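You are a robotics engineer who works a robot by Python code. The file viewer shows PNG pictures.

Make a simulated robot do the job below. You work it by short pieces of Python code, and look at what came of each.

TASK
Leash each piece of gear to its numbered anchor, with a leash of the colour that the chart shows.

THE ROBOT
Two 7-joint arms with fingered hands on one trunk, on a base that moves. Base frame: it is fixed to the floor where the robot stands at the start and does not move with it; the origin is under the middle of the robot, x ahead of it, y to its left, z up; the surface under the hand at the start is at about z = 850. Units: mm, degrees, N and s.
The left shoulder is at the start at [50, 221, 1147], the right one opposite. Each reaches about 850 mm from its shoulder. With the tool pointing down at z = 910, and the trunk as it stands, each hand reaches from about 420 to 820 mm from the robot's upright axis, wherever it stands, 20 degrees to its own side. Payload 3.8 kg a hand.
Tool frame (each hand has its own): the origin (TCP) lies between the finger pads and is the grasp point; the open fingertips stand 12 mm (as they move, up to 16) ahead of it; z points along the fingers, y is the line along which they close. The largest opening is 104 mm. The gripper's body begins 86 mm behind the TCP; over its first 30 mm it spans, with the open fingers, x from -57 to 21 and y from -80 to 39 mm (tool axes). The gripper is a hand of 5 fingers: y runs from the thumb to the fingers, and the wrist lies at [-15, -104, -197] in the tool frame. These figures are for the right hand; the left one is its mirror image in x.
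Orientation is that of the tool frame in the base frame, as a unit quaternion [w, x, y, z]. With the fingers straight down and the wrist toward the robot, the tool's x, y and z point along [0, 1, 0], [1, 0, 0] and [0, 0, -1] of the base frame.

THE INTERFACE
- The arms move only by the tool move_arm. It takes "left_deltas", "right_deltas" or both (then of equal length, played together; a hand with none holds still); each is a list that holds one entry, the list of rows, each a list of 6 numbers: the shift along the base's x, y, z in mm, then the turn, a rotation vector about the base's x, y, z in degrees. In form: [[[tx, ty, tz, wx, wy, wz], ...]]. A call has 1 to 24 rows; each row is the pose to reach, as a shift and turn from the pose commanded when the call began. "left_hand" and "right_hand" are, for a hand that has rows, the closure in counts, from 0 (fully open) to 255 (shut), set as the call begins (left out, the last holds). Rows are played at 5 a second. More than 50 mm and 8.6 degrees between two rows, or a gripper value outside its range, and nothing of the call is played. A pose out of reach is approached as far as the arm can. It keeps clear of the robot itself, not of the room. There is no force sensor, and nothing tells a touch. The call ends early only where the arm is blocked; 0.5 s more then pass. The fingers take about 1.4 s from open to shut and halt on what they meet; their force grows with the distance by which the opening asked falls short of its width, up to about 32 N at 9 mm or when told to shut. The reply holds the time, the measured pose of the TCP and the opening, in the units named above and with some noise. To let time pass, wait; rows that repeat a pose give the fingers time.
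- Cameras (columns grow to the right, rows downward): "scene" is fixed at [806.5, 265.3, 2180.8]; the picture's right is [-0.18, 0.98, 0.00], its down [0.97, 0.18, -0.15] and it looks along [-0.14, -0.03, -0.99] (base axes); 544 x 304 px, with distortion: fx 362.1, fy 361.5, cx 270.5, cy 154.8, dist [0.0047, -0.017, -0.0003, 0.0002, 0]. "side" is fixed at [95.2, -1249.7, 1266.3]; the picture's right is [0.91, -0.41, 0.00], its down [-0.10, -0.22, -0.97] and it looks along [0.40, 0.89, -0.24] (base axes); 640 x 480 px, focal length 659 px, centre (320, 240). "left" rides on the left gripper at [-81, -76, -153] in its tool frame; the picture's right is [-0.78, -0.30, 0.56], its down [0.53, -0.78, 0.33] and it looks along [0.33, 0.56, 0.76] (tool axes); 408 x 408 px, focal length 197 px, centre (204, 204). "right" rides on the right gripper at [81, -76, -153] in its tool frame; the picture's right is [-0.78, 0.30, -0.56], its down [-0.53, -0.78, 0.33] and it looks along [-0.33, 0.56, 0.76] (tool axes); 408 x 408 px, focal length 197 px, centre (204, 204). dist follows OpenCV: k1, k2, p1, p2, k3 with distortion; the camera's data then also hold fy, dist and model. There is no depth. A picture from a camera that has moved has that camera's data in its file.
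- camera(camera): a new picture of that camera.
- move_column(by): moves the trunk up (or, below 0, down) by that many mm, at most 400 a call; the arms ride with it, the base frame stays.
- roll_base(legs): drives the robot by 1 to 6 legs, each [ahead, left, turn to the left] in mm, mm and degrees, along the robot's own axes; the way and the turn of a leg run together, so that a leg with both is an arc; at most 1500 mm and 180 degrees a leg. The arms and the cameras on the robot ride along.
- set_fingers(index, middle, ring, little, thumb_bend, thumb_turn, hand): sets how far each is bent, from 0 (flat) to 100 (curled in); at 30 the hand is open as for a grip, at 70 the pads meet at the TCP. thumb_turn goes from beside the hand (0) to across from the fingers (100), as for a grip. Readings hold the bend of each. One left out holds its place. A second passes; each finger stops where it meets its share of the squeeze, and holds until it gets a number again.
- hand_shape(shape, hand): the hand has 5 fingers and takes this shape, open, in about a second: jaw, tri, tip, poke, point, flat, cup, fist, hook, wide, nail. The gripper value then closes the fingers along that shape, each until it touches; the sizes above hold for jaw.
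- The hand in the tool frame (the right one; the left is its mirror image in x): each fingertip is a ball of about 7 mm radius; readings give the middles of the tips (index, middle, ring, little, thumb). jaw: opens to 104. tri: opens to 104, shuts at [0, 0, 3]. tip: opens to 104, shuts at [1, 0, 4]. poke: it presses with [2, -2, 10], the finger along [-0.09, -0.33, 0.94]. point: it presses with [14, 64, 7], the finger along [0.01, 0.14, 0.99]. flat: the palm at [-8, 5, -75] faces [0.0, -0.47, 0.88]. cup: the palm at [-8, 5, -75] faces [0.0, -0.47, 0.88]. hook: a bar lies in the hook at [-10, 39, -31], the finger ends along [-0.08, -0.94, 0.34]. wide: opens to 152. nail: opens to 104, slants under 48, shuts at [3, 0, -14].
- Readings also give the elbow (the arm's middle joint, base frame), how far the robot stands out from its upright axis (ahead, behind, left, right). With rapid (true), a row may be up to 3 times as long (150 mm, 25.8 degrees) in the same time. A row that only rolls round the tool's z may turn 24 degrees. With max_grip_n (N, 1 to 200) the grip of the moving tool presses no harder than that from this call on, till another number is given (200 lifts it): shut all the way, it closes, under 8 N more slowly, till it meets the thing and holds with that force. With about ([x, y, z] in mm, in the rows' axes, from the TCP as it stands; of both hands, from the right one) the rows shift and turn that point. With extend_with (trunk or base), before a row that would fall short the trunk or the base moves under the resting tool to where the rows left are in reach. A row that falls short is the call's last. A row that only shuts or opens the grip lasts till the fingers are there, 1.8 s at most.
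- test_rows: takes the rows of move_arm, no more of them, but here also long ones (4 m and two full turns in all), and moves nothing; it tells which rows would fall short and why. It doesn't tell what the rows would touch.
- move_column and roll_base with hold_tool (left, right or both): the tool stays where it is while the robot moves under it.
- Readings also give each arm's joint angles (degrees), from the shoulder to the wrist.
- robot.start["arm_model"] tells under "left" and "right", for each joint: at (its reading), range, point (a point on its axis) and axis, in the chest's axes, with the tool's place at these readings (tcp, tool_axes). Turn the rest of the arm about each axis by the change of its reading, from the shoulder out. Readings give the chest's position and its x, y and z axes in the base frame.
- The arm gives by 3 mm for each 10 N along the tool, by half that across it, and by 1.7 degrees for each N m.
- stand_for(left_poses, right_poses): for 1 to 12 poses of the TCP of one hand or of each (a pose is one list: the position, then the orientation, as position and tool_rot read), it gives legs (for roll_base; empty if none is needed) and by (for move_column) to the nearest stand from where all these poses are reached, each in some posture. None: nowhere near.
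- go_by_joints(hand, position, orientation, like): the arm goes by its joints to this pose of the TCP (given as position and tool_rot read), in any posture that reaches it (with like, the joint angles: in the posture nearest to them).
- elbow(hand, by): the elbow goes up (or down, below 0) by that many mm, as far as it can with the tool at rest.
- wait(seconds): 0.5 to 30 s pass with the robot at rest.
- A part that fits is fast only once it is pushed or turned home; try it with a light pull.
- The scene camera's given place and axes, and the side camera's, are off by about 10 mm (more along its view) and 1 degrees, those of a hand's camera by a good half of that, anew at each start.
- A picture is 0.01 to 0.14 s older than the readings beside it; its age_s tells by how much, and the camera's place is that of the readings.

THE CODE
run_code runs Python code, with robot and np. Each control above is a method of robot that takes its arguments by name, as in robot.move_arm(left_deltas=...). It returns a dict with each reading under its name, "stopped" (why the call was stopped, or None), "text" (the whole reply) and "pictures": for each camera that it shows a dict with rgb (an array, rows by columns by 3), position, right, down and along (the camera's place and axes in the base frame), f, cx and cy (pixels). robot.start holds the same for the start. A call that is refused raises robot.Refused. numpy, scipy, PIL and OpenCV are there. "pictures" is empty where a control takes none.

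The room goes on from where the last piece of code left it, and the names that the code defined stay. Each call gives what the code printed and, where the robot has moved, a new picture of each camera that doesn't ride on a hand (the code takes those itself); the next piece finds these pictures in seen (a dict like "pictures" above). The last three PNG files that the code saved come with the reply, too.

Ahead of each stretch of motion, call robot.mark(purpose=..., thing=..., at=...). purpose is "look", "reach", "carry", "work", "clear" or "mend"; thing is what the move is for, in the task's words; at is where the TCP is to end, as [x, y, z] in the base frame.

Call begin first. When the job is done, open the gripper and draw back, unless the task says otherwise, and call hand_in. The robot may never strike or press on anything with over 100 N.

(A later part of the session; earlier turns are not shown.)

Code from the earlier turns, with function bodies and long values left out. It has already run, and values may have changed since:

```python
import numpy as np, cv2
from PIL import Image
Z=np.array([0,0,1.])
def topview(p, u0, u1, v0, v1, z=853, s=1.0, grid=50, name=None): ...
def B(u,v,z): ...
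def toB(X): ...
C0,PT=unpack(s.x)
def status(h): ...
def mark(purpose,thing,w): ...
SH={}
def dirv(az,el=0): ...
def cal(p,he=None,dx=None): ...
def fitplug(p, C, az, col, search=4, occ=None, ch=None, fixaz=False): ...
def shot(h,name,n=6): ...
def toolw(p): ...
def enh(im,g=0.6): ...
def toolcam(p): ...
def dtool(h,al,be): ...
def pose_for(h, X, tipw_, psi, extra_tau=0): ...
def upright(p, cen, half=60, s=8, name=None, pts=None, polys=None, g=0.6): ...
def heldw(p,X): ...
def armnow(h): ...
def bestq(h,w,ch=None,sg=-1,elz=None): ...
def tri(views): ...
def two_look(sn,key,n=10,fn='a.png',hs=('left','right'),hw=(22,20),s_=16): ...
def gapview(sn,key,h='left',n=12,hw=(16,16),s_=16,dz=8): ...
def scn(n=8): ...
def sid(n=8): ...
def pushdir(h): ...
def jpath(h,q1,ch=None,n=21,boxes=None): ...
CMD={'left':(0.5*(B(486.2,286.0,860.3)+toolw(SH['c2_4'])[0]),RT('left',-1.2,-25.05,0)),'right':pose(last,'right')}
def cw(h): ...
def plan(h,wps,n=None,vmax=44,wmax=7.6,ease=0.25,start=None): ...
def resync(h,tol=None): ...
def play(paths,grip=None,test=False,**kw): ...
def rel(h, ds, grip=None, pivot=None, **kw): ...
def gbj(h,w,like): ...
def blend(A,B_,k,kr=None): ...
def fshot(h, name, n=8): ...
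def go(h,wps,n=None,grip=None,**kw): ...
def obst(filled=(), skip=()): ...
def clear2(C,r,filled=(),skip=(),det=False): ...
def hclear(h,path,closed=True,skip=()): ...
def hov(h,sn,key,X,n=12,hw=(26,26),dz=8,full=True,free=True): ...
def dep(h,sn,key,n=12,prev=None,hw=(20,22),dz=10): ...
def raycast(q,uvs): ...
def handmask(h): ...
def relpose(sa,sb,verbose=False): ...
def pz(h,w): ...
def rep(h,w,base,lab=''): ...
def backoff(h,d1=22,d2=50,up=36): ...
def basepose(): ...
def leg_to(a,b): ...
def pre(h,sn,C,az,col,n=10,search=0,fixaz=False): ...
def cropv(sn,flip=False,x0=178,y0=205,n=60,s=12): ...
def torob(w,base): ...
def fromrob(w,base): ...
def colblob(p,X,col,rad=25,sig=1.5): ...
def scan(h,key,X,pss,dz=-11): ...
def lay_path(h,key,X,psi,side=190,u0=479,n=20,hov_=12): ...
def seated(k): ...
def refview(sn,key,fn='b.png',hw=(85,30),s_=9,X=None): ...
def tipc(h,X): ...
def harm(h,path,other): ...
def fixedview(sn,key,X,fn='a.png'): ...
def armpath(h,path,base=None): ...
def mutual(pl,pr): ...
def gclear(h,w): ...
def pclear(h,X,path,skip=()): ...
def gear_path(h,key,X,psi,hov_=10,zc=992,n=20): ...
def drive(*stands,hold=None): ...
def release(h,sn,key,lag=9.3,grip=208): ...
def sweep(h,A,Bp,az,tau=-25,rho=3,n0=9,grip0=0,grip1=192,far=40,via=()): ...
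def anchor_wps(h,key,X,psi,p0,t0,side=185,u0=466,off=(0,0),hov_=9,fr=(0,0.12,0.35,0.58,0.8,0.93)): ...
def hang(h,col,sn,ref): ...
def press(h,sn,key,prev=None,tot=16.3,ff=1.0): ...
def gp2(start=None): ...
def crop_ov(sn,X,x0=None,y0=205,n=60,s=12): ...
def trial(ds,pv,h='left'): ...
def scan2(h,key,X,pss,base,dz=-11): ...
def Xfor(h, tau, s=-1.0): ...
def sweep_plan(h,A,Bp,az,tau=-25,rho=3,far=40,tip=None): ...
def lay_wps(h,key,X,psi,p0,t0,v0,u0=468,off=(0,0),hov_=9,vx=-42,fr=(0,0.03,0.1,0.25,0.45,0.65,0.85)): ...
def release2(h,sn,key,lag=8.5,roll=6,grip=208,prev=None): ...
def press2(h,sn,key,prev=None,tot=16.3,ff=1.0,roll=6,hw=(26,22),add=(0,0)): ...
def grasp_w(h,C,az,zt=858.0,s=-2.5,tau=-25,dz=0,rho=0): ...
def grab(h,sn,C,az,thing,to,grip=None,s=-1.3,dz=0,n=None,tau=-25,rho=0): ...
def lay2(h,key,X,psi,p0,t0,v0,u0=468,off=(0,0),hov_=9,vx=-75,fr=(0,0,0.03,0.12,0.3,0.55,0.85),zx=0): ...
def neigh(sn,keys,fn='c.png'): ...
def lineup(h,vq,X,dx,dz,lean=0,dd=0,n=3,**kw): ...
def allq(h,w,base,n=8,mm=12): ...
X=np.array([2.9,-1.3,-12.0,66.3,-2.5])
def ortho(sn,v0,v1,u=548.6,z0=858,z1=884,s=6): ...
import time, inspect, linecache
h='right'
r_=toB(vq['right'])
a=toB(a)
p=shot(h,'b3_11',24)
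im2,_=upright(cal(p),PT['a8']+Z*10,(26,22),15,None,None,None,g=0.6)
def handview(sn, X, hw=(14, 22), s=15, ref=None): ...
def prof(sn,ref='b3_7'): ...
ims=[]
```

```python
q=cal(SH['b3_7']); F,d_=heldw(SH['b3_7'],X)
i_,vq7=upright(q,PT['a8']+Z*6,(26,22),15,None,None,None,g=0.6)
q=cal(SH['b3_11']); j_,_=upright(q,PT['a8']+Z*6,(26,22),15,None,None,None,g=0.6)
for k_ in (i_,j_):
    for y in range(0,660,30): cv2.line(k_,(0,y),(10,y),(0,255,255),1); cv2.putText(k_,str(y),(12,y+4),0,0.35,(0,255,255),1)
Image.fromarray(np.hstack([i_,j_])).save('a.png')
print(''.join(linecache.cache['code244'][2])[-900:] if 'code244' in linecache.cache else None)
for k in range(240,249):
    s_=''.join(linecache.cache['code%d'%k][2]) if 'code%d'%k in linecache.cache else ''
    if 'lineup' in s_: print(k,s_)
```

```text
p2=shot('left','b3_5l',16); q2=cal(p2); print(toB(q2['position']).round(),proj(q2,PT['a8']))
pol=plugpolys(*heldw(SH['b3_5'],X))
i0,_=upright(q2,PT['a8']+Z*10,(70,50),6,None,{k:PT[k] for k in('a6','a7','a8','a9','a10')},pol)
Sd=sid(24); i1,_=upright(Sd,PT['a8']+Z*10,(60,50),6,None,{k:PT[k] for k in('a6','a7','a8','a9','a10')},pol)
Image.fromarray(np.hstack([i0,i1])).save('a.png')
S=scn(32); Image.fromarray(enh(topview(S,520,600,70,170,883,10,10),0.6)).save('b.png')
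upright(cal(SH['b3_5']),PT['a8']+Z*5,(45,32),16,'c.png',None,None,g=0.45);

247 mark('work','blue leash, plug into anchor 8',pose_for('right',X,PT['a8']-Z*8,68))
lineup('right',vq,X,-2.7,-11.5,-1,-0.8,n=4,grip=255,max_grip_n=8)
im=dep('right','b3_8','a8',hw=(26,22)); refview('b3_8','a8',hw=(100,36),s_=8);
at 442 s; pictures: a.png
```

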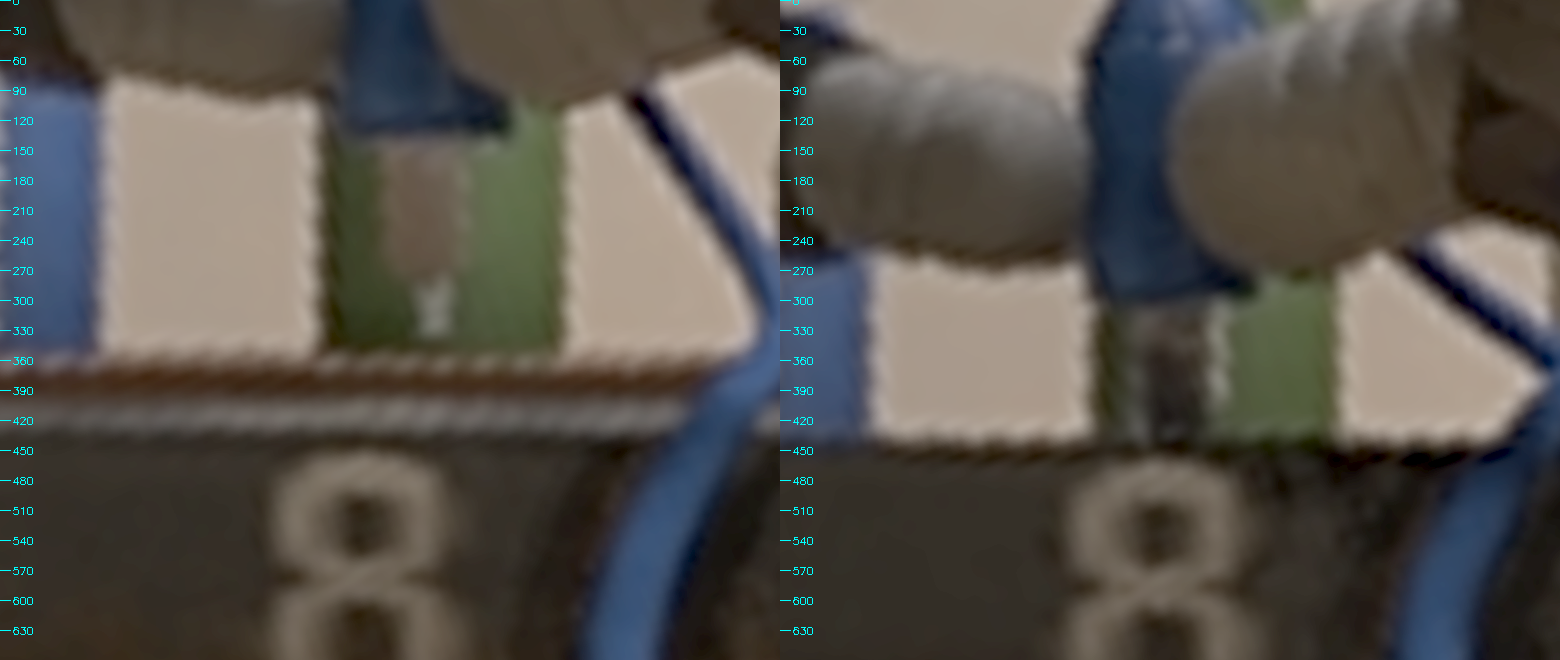

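```python
sh=-a*1.0-r_*0.7
mark('mend','blue leash plug into anchor 8',np.array(cw(h)[:3])+sh-[0,0,0.5])
rel(h,[tuple(sh*0.5+Z*2.0),tuple(sh+Z*1.6),tuple(sh+Z*-0.5)],grip=255,max_grip_n=8)
im=dep(h,'b3_12','a8',prev=im2,hw=(26,22)); print(prof('b3_12')[0])
```

```text
b3_12 lag(read-cmd) [-0.6 -0.2 -0.1] w 5.2 [3.9, 8.1, -13.6] [2.6, -13.0, -14.8]
[442.9 449.9 329.2 478.1]
at 443 s; pictures: scene, side, a.png
```

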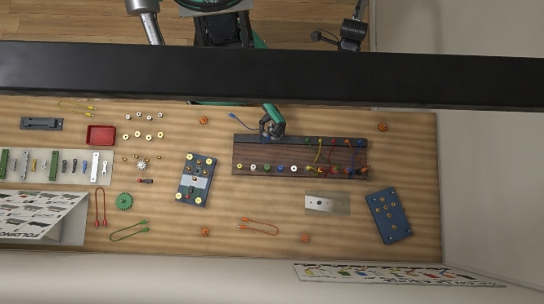

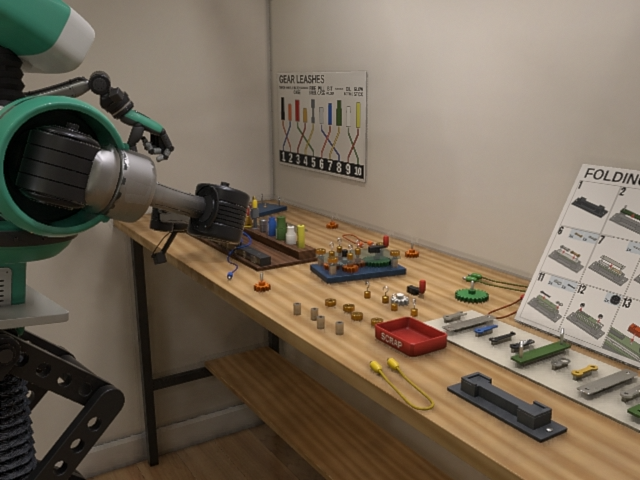

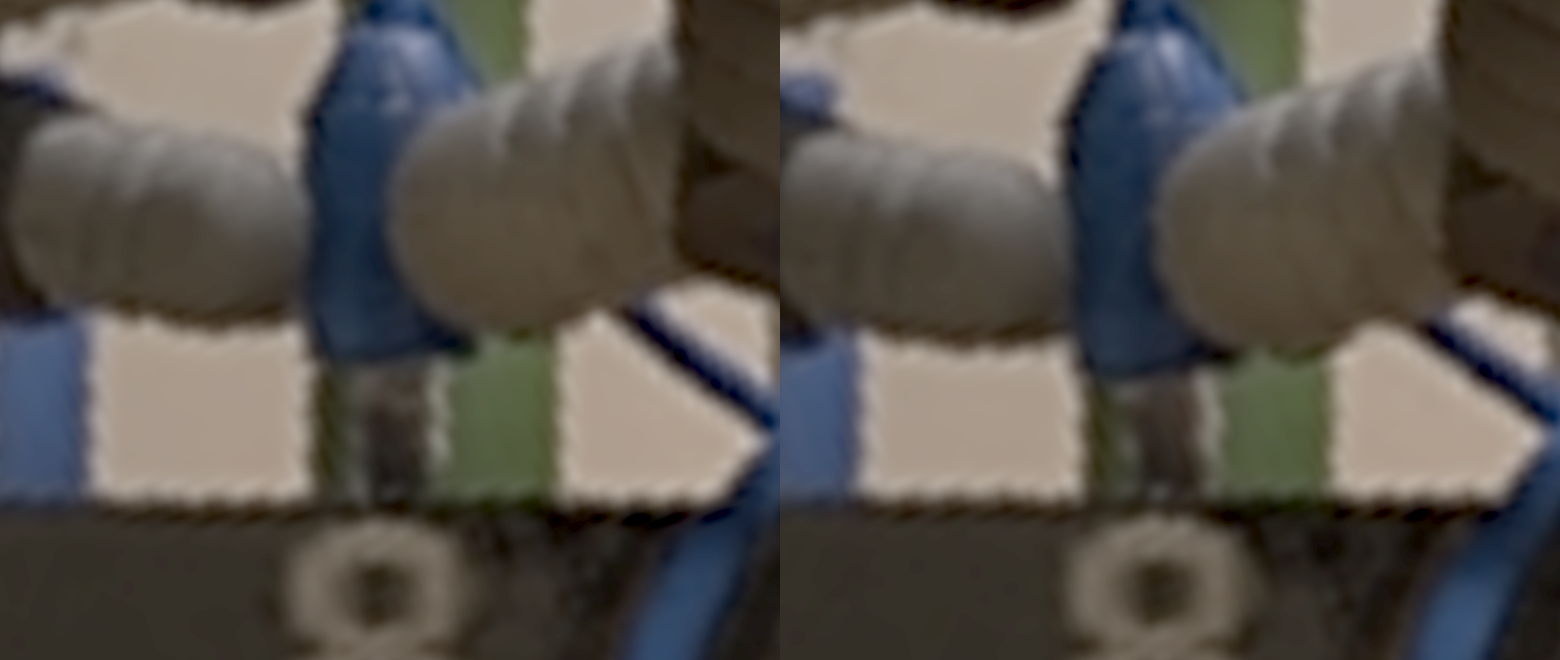

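```python
mark('work','blue leash, press plug home in anchor 8',np.array(cw(h)[:3])-[0,0,16])
im=press2(h,'b3_13','a8',prev=im,tot=16.0,ff=0.85,roll=3.5,add=(0,-0.5))
```

```text
b3_13 lag(read-cmd) [-1.  -1.3  6.6] w 1.5 [3.0, 8.1, -11.9] [0.3, -11.9, -14.6]
camera below top 15.5 roll -5.0
at 445 s; pictures: scene, side, a.png
```

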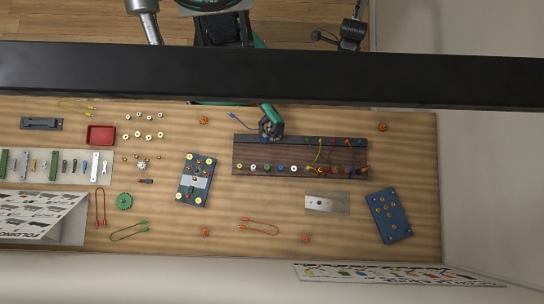

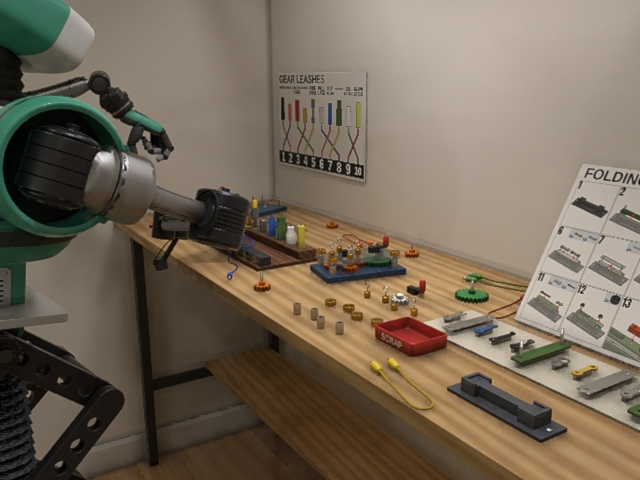

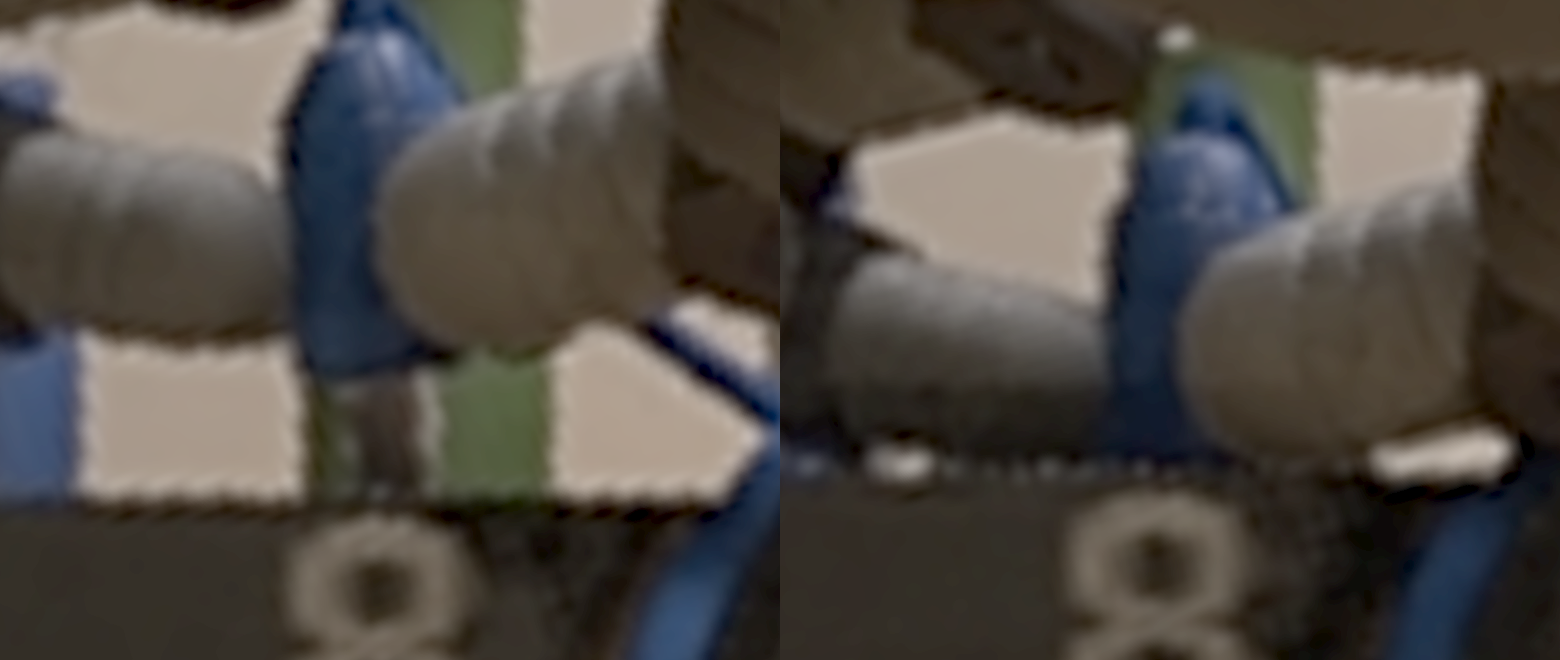

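```python
ims=[]
for sn,key in [('r1_9','a3'),('r1_10','a3'),('b3_13','a8')]:
    q=cal(SH[sn]); i_,_=upright(q,PT[key]+Z*10,(16,22),15,None,None,None,g=0.5); print(sn,toB(q['position']-PT[key]).round(1))
    for y in range(0,660,30): cv2.line(i_,(0,y),(10,y),(0,255,255),1); cv2.putText(i_,str(y),(12,y+4),0,0.35,(0,255,255),1)
    ims.append(i_)
Image.fromarray(np.hstack(ims)).save('a.png')
```

```text
r1_9 [-152.9  -70.4  -34. ]
r1_10 [-154.2  -72.5  -22.3]
b3_13 [-174.2   -8.   -15.5]
at 445 s; pictures: a.png
```

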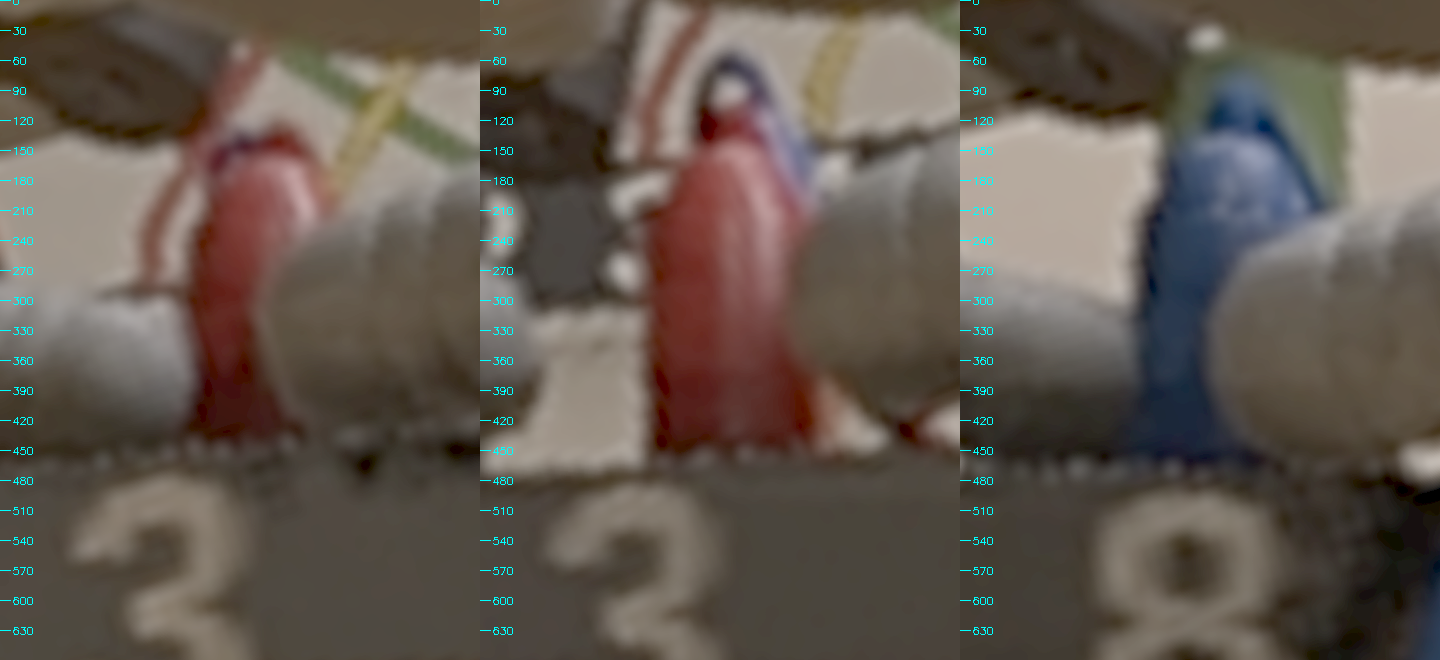

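```python
mark('clear','blue leash plug in anchor 8',np.array(cw(h)[:3])+[0,0,8])
im=release2(h,'b3_14','a8',lag=8.3,roll=3.5,grip=208,prev=im)
S=scn(24); Image.fromarray(enh(topview(S,420,720,-140,330,857,2.5,50),0.7)).save('b.png')
status('left'); status('right')
```

```text
b3_14 lag(read-cmd) [ 0.7  0.4 -1. ] w 19.9 [2.6, 17.4, -12.6] [1.6, -18.1, -15.2]
left t 447.4 pos [ 426.7  342.1 1059.7] psi,tau,roll [-5.6 -0.1  0.1] w 19.3 tips [-2.9, 16.8, -14.3] [-3.5, -17.6, -14.6] el [  15.  433. 1167.] q [ 129.   86. -104.  113.   91.  -69.   12.]
right t 447.4 pos [571.3 138.2 884.3] psi,tau,roll [67.9 66.9 -1.7] w 19.9 tips [2.6, 17.4, -12.6] [1.6, -18.1, -15.2] el [ 358. -218. 1037.] q [ 76.  -0. -96.  80.  -6. -73.  20.]
at 447 s; pictures: scene, side, a.png, b.png
```

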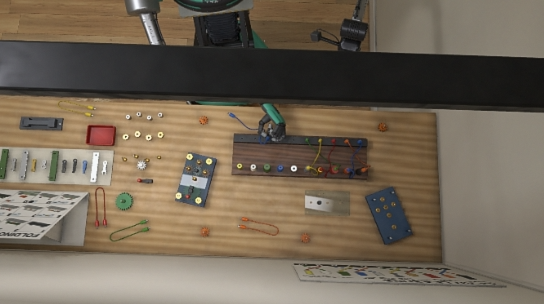

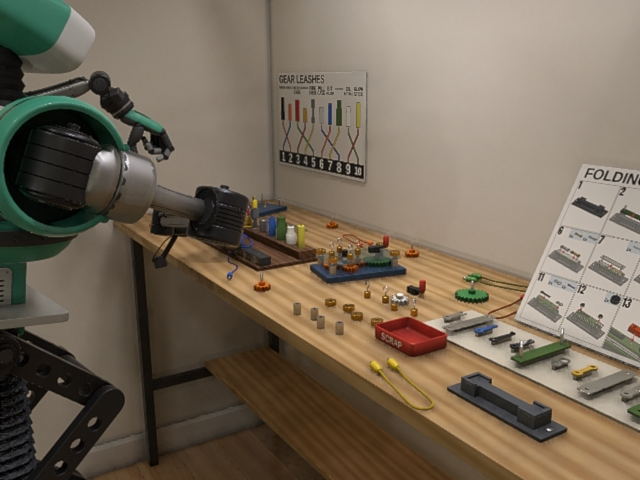

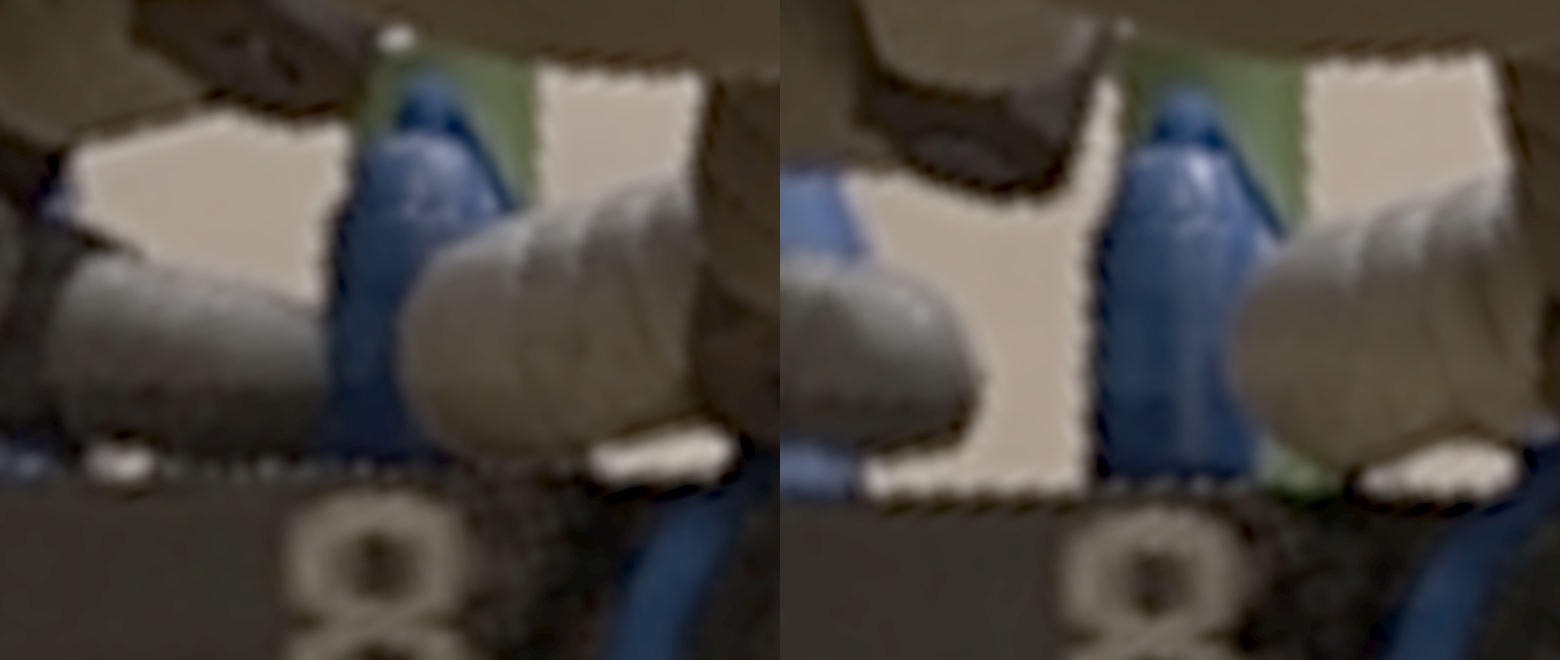

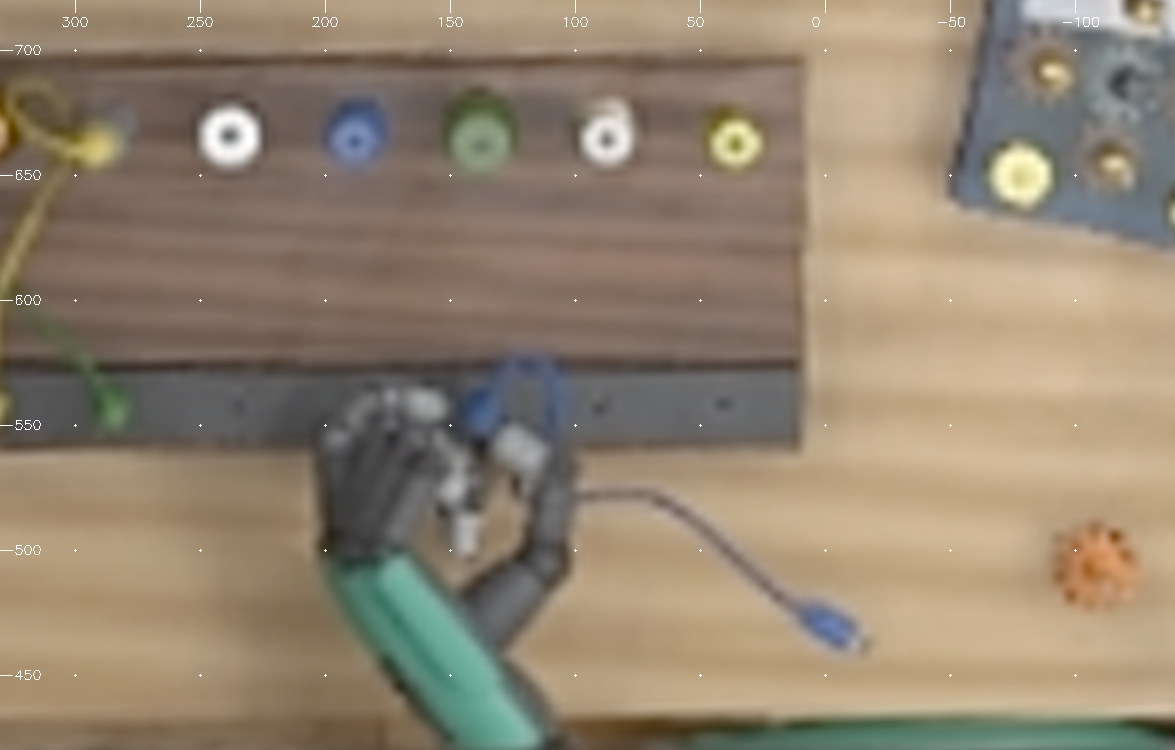

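```python
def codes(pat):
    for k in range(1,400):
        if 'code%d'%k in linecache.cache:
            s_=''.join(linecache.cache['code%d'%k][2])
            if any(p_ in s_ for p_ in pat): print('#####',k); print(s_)
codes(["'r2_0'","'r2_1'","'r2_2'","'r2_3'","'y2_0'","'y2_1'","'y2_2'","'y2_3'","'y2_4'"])
```

```text
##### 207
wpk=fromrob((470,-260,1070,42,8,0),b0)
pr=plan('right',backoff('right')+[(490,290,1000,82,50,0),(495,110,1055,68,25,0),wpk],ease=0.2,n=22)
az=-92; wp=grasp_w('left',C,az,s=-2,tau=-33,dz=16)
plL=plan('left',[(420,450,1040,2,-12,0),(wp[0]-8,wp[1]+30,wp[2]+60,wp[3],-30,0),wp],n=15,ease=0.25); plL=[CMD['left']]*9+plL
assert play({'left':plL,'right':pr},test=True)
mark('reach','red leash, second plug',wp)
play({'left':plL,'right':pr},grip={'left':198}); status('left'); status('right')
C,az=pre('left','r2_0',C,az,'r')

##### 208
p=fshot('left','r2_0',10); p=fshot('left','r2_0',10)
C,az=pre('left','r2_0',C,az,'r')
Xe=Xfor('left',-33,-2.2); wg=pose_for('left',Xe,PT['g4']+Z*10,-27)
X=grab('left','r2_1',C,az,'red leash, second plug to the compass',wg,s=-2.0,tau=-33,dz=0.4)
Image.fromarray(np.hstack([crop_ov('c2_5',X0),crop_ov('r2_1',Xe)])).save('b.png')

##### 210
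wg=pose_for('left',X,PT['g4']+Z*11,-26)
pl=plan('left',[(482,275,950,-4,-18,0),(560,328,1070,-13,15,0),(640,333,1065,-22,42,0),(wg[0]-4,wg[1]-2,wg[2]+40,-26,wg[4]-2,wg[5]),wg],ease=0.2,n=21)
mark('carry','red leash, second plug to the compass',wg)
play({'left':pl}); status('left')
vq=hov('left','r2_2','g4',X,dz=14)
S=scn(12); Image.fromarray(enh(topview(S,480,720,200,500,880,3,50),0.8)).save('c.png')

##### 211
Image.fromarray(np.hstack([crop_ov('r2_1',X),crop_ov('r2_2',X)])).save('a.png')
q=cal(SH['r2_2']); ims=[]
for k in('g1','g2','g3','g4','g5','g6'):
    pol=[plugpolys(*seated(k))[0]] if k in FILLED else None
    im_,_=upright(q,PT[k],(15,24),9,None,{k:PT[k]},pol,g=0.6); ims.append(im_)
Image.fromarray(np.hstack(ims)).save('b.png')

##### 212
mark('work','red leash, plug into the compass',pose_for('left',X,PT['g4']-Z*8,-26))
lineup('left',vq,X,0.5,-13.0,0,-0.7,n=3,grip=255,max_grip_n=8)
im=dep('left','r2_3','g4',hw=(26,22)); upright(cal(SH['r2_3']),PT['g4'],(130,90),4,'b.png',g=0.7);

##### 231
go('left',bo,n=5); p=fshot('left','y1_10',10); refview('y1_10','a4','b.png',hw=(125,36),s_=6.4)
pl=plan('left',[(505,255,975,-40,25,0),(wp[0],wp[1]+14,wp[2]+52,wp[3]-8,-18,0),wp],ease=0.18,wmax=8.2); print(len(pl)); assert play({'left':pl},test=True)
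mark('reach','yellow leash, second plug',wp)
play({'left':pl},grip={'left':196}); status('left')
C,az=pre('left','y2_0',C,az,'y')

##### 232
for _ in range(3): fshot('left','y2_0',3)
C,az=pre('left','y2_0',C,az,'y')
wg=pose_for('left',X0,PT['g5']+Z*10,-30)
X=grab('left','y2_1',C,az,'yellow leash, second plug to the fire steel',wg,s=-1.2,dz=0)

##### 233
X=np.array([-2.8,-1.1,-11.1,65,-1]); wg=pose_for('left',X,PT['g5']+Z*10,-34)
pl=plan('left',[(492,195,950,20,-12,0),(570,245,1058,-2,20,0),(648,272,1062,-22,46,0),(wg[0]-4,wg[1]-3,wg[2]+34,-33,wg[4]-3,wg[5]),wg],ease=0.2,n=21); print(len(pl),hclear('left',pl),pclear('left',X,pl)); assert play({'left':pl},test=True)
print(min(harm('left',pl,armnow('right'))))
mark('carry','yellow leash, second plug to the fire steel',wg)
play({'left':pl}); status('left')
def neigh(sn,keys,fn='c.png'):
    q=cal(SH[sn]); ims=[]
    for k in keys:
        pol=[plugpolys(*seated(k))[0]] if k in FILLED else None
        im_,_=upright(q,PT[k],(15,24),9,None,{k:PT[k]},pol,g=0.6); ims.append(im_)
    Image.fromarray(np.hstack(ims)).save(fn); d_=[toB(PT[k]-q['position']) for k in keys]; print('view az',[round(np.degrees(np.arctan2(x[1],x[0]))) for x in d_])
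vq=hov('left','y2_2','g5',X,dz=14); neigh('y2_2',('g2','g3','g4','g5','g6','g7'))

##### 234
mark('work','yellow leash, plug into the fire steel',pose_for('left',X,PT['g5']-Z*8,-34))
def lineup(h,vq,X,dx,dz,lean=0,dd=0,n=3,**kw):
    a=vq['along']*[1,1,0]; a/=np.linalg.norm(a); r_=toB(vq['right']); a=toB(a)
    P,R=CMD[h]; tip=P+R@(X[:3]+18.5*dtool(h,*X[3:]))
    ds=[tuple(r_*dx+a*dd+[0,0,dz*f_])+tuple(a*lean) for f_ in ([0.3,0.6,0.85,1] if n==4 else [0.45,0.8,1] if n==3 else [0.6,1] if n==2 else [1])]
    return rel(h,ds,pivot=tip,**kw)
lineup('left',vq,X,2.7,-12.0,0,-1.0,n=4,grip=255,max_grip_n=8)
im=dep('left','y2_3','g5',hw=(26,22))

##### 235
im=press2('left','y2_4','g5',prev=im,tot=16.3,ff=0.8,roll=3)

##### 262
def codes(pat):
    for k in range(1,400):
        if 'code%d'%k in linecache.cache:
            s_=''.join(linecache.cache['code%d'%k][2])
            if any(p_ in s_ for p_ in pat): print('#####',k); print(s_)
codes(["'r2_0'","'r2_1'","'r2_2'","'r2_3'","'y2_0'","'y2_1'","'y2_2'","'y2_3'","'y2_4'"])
at 447 s; pictures: none, as the robot has not moved
```

```python
S=scn(32); C,az,e=fitplug(S,B(470,-2,857),-122,'b',3); print(toB(C).round(1),round(az,1),e)
b0=basepose(); print(b0)
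tau=-31
for t in (-28,-31,-33):
    w=grasp_w('left',C,az,s=-1.5,tau=t); print(t,np.round(w,1),gclear('left',w),bestq('left',w))
    Xe=Xfor('left',t,-1.5); print(Xe.round(1)); scan('left','g6',Xe,(-15,-25,-35))
```

```text
[468.3  -2.2 857. ] -121.9 0.033554396492099625
[  7.07 -84.37  10.2 ]
-28 [466.8  -5.2 844.5 -31.9 -28.    0. ] (np.float64(15.1), 19, [519.0, 37.0, 873.0]) (array([ 62.07,  42.93, -69.07, 102.12,  82.54, -48.53,  14.92]), np.float64(41.88159433979354), array([ 180.63,  349.84, 1021.98]), array([ 434.12,  139.83, 1011.74]))
[ -3.4  -0.8 -11.   62.   -1. ]
-15 (np.float64(1.8), 2, [673.0, 138.0, 936.0, 14.0], np.float64(15.7)) ([72, 25, -72, 75, -2, -72, 12], 43, [250, 282, 1035]) cam [550.  91. 917.]
-25 (np.float64(5.0), 2, [673.0, 138.0, 936.0, 14.0], np.float64(21.3)) ([71, 32, -72, 82, 1, -62, 8], 53, [231, 310, 1037]) cam [527. 114. 917.]
-35 (np.float64(1.6), 25, [673.0, 186.0, 927.0, 10.0], np.float64(32.9)) ([69, 37, -71, 86, 4, -52, 2], 58, [212, 332, 1038]) cam [509. 142. 917.]
-31 [466.4  -5.8 844.8 -31.9 -31.    0. ] (np.float64(13.3), 19, [519.0, 37.0, 870.0]) (array([ 66.86,  44.19, -75.32, 100.62,  90.13, -44.25,  12.57]), np.float64(43.383858584186214), array([ 185.37,  355.1 , 1037.75]), array([ 438.3 ,  146.54, 1006.25]))
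[ -3.2  -0.8 -10.9  59.   -1. ]
-15 (np.float64(5.4), 2, [673.0, 138.0, 936.0, 14.0], np.float64(24.6)) ([69, 25, -66, 76, -2, -71, 8], 44, [246, 280, 1025]) cam [550.  91. 926.]
-25 (np.float64(8.1), 2, [673.0, 138.0, 936.0, 14.0], np.float64(29.2)) ([67, 31, -65, 82, 2, -62, 3], 53, [227, 306, 1025]) cam [527. 115. 926.]
-35 (np.float64(2.5), 25, [673.0, 186.0, 927.0, 10.0], np.float64(32.9)) ([65, 36, -64, 85, 7, -52, -4], 59, [209, 326, 1025]) cam [509. 142. 926.]
-33 [466.2  -6.2 845.  -31.9 -33.    0. ] (np.float64(12.3), 19, [519.0, 37.0, 868.0]) (array([ 65.74,  44.02, -74.2 ,  99.59,  92.71, -44.44,  10.65]), np.float64(44.41314749993984), array([ 183.93,  354.27, 1034.09]), array([ 441.  ,  150.87, 1002.36]))
[ -3.1  -0.8 -10.9  57.   -1. ]
-15 (np.float64(7.8), 2, [673.0, 138.0, 936.0, 14.0], np.float64(30.4)) ([69, 25, -66, 76, 1, -71, 9], 44, [246, 282, 1028]) cam [550.  91. 931.]
-25 (np.float64(10.1), 25, [673.0, 186.0, 927.0, 10.0], np.float64(33.6)) ([68, 31, -65, 82, 5, -62, 3], 53, [228, 308, 1028]) cam [527. 115. 931.]
-35 (np.float64(3.1), 25, [673.0, 186.0, 927.0, 10.0], np.float64(33.0)) ([66, 36, -64, 85, 10, -52, -4], 59, [210, 327, 1028]) cam [509. 142. 931.]
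at 447 s; pictures: none, as the robot has not moved
```

```python
resync('right'); 
wpk=fromrob((470,-260,1070,42,8,0),b0); print(np.round(wpk))
bo=backoff('right'); print(np.round(bo))
pr=plan('right',bo+[(520,10,1000,62,45,0),(520,-130,1050,56,24,0),wpk],ease=0.2,n=20)
wp=grasp_w('left',C,az,s=-1.5,tau=-32,dz=16)
plL=plan('left',[(440,200,1030,-14,-12,0),(wp[0]-4,wp[1]+34,wp[2]+62,wp[3]+2,-28,0),wp],n=17,ease=0.25); plL=[CMD['left']]*7+plL
print(len(pr),len(plL)); print(play({'left':plL,'right':pr},test=True))
print(mutual(plL,pr)); print(hclear('right',pr,skip=('a8',))); print(hclear('left',plL))
```

```text
resync right [ 0.9  0.6 -1.3] 0.2
[ 516. -257. 1070.   52.    8.    0.]
[[552. 146. 897.  68.  67.  -2.]
 [528. 155. 940.  68.  63.   0.]]
20 24
24 rows: every row is in reach
True
[191, 184, 167, 144, 140, 159, 176, 196, 214, 226, 235, 237, 238, 243, 247, 254, 263, 266, 261, 256, 258, 262, 264, 265]
[ -2.   4.  21.  51.  79.  93. 102. 111. 120. 132. 138. 148. 156. 162. 168. 173. 176. 179. 179. 180.]
[189. 189. 189. 189. 189. 189. 189. 189. 188. 186. 179. 175. 175. 156. 138. 125. 108.  89.  79.  62.  37.  23.  15.  14.]
at 447 s; pictures: scene, side
```

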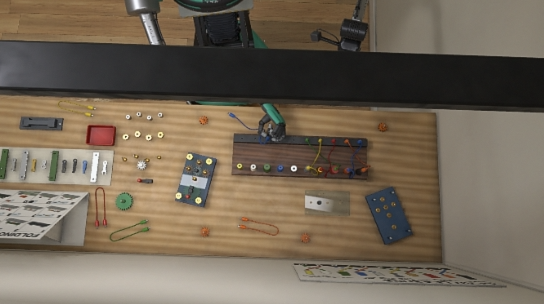

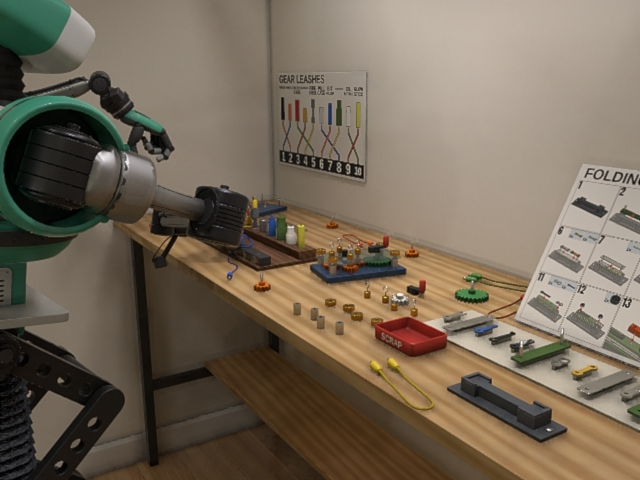

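```python
mark('reach','blue leash, second plug',wp)
play({'left':plL,'right':pr},grip={'left':196}); status('left'); status('right')
for _ in range(3): fshot('left','b4_0',3)
C,az=pre('left','b4_0',C,az,'b')
```

```text
left t 452.6 pos [467.7  -6.8 859. ] psi,tau,roll [-31.9 -32.2  -0.3] w 23.1 tips [-3.6, 18.5, -13.7] [-2.1, -19.6, -15.5] el [ 211.  359. 1124.] q [  94.   44. -107.  101.  113.  -29.    7.]
right t 452.6 pos [ 514.7 -258.9 1070.5] psi,tau,roll [52.2  7.7  0.4] w 19.4 tips [2.6, 17.4, -12.6] [1.6, -18.1, -15.2] el [ 248. -546. 1110.] q [ 64.  71. -30. 119.  87. -82.  -3.]
b4_0 read-cmd [ 0.9 -1.1 -1.8]
b4_0 read-cmd [ 0.6 -0.8 -1.3]
b4_0 read-cmd [ 0.4 -0.5 -0.9]
b4_0 read-cmd [ 0.3 -0.4 -0.6]
plug [469.5  -2.6 857. ] -118.7 rms 0.100 tips [484.9 -13.  873.1] [453.7   9.1 873.7]
at 453 s; pictures: scene, side, a.png
```

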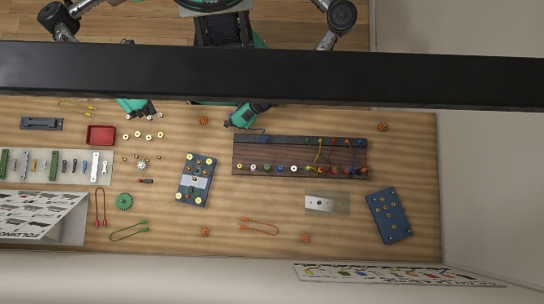

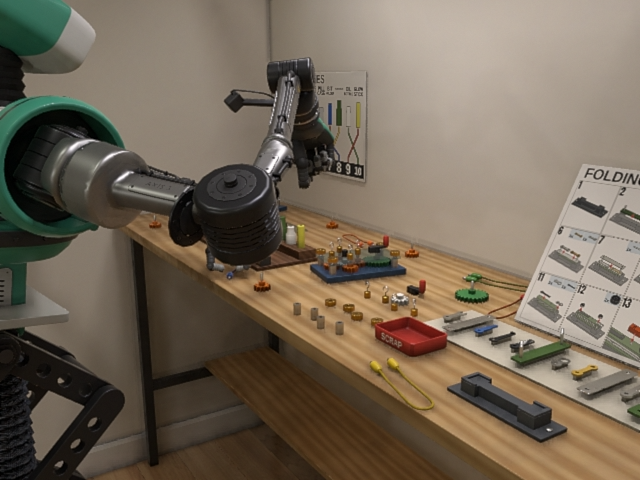

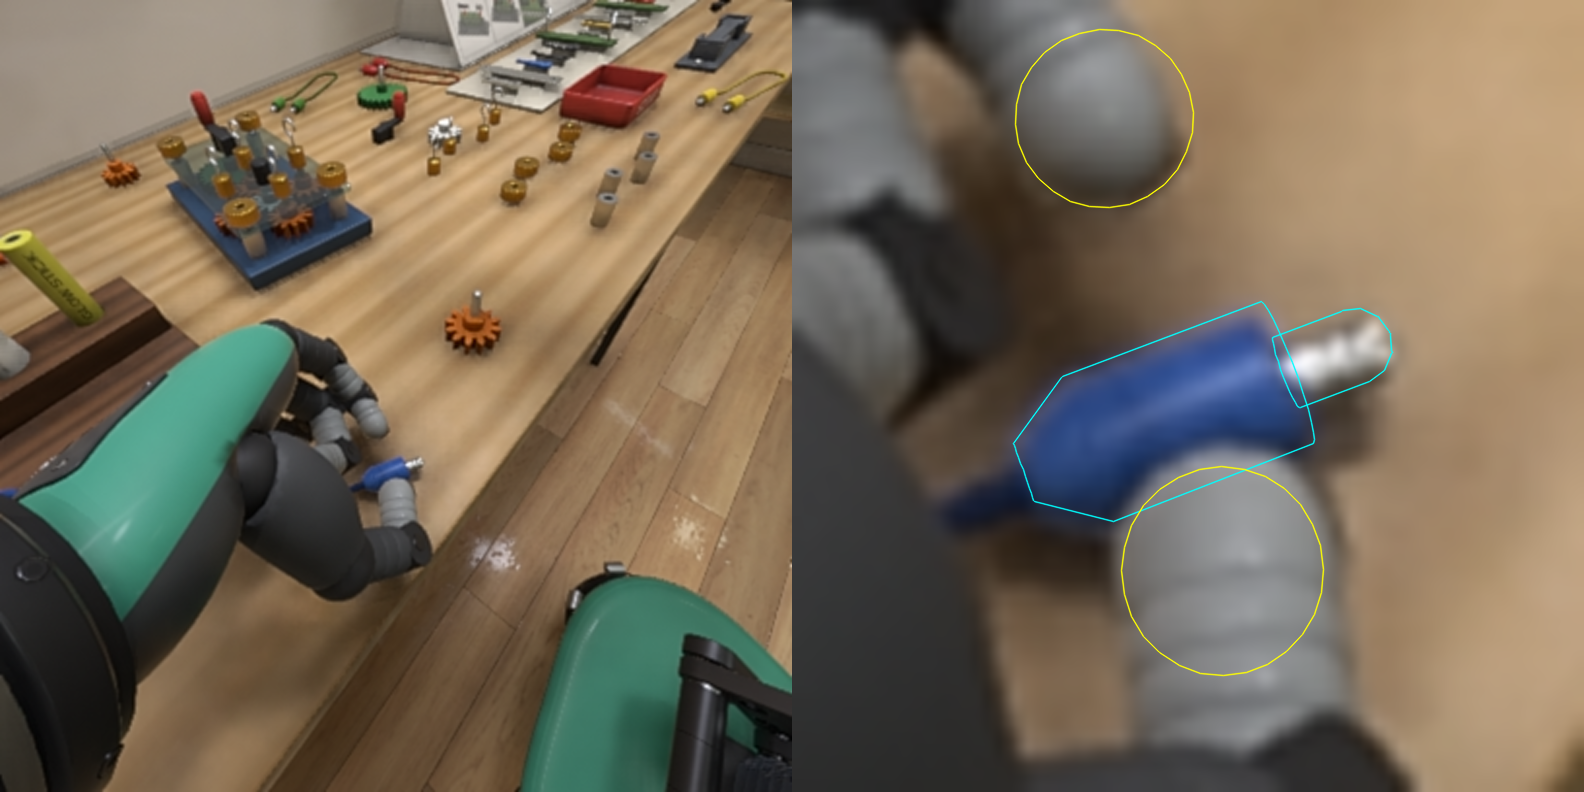

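```python
Xe=Xfor('left',-32,-1.8); wg=pose_for('left',Xe,PT['g6']+Z*10,-24)
C2=C-0.5*dirv(az+90)
X=grab('left','b4_1',C2,az,'blue leash, second plug to the pill case',wg,s=-1.8,tau=-32,dz=0.3)
```

```text
left t 453.6 pos [470.1  -5.6 845. ] psi,tau,roll [-28.8 -32.1   0.5] w 23.1 tips [-3.6, 18.5, -13.7] [-2.1, -19.6, -15.5] el [ 217.  359. 1126.] q [  95.   44. -110.  102.  109.  -25.   13.]
left t 455.1 pos [470.3  -5.6 845.3] psi,tau,roll [-28.8 -32.1   0.5] w 6.2 tips [-4.4, 8.6, -12.8] [-1.8, -13.0, -15.2] el [ 214.  358. 1124.] q [  95.   44. -110.  102.  109.  -25.   13.]
left t 456.2 pos [468.8  -7.  873.2] psi,tau,roll [-28.9 -31.9   0.4] w 5.7 tips [-4.4, 8.6, -12.8] [-3.0, -12.7, -15.0] el [ 212.  363. 1137.] q [  98.   45. -109.  104.  108.  -28.   15.]
b4_1 read-cmd [ 1.  -0.6  0.2]
X [ -3.4  -0.8 -10.8  58.   -1. ]
at 456 s; pictures: scene, side, a.png, b.png
```

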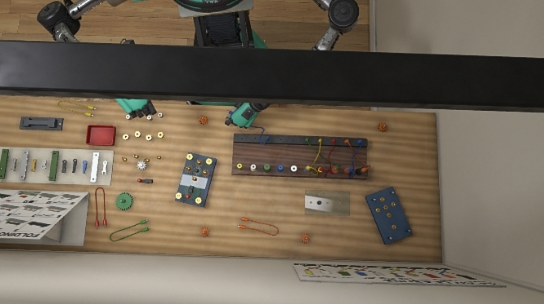

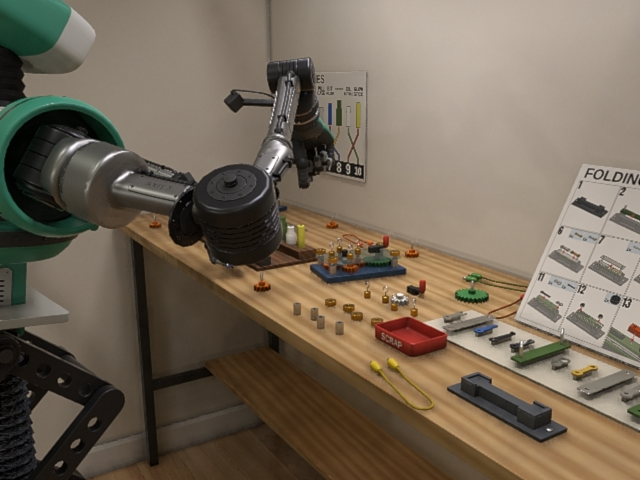

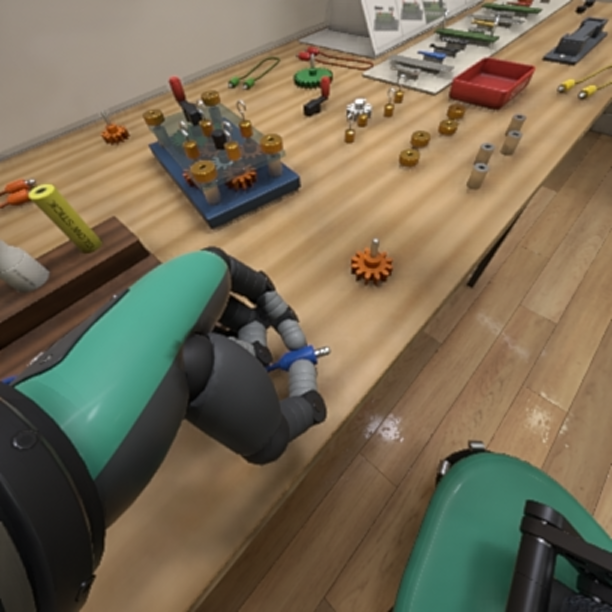

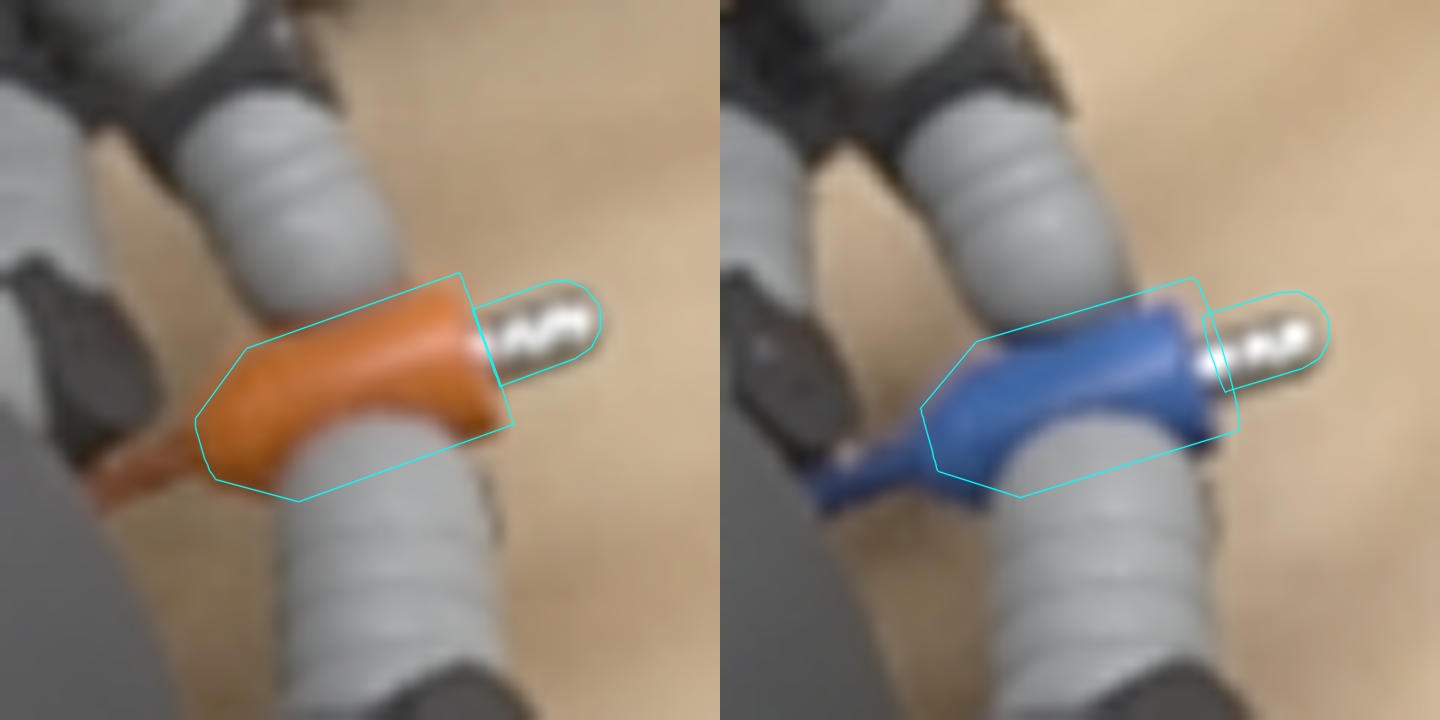

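```python
h='left'; X=X.copy(); X[:3]+=-0.9*dtool(h,*X[3:])+np.array([0,-0.4,-0.3]); print(X.round(1))
wg=pose_for('left',X,PT['g6']+Z*10,-24)
pl=plan('left',[(482,40,955,-28,-18,0),(560,135,1078,-26,15,0),(642,212,1062,-25,42,0),(wg[0]-4,wg[1]-3,wg[2]+40,-24,wg[4]-2,wg[5]),wg],ease=0.2,n=21); print(len(pl),hclear('left',pl),pclear('left',X,pl)); assert play({'left':pl},test=True)
print(min(harm('left',pl,armnow('right'))))
mark('carry','blue leash, second plug to the pill case',wg)
play({'left':pl}); status('left')
vq=hov('left','b4_2','g6',X,dz=14); neigh('b4_2',('g3','g4','g5','g6','g7','g8'))
```

```text
[ -2.7  -1.2 -11.5  58.   -1. ]
21 [ 25.  31.  49.  75.  90. 111. 133. 146. 159. 167. 166. 156. 148. 140. 121.  90.  58.  39.  32.  24.  22.] [32, 41, 60, 87, 111, 128, 140, 147, 155, 159, 156, 153, 142, 133, 114, 82, 55, 42, 21, 11, 9]
21 rows: every row is in reach
248
left t 460.9 pos [679.8 243.8 936.4] psi,tau,roll [-24.   57.9  -0.9] w 5.3 tips [-3.9, 8.4, -12.6] [-3.0, -12.7, -15.0] el [ 261.  302. 1185.] q [ 110.   28. -123.   82.   28.  -55.   37.]
b4_2 read-cmd [ 0.8 -0.2  0.3]
tip-hole [ 0.22 -0.07 10.1 ] w 5.3 [-3.9, 8.4, -12.6] [-3.0, -12.7, -15.0]
view az [63, 58, 51, 41, 27, 9]
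at 461 s; pictures: scene, side, a.png, b.png, c.png
```

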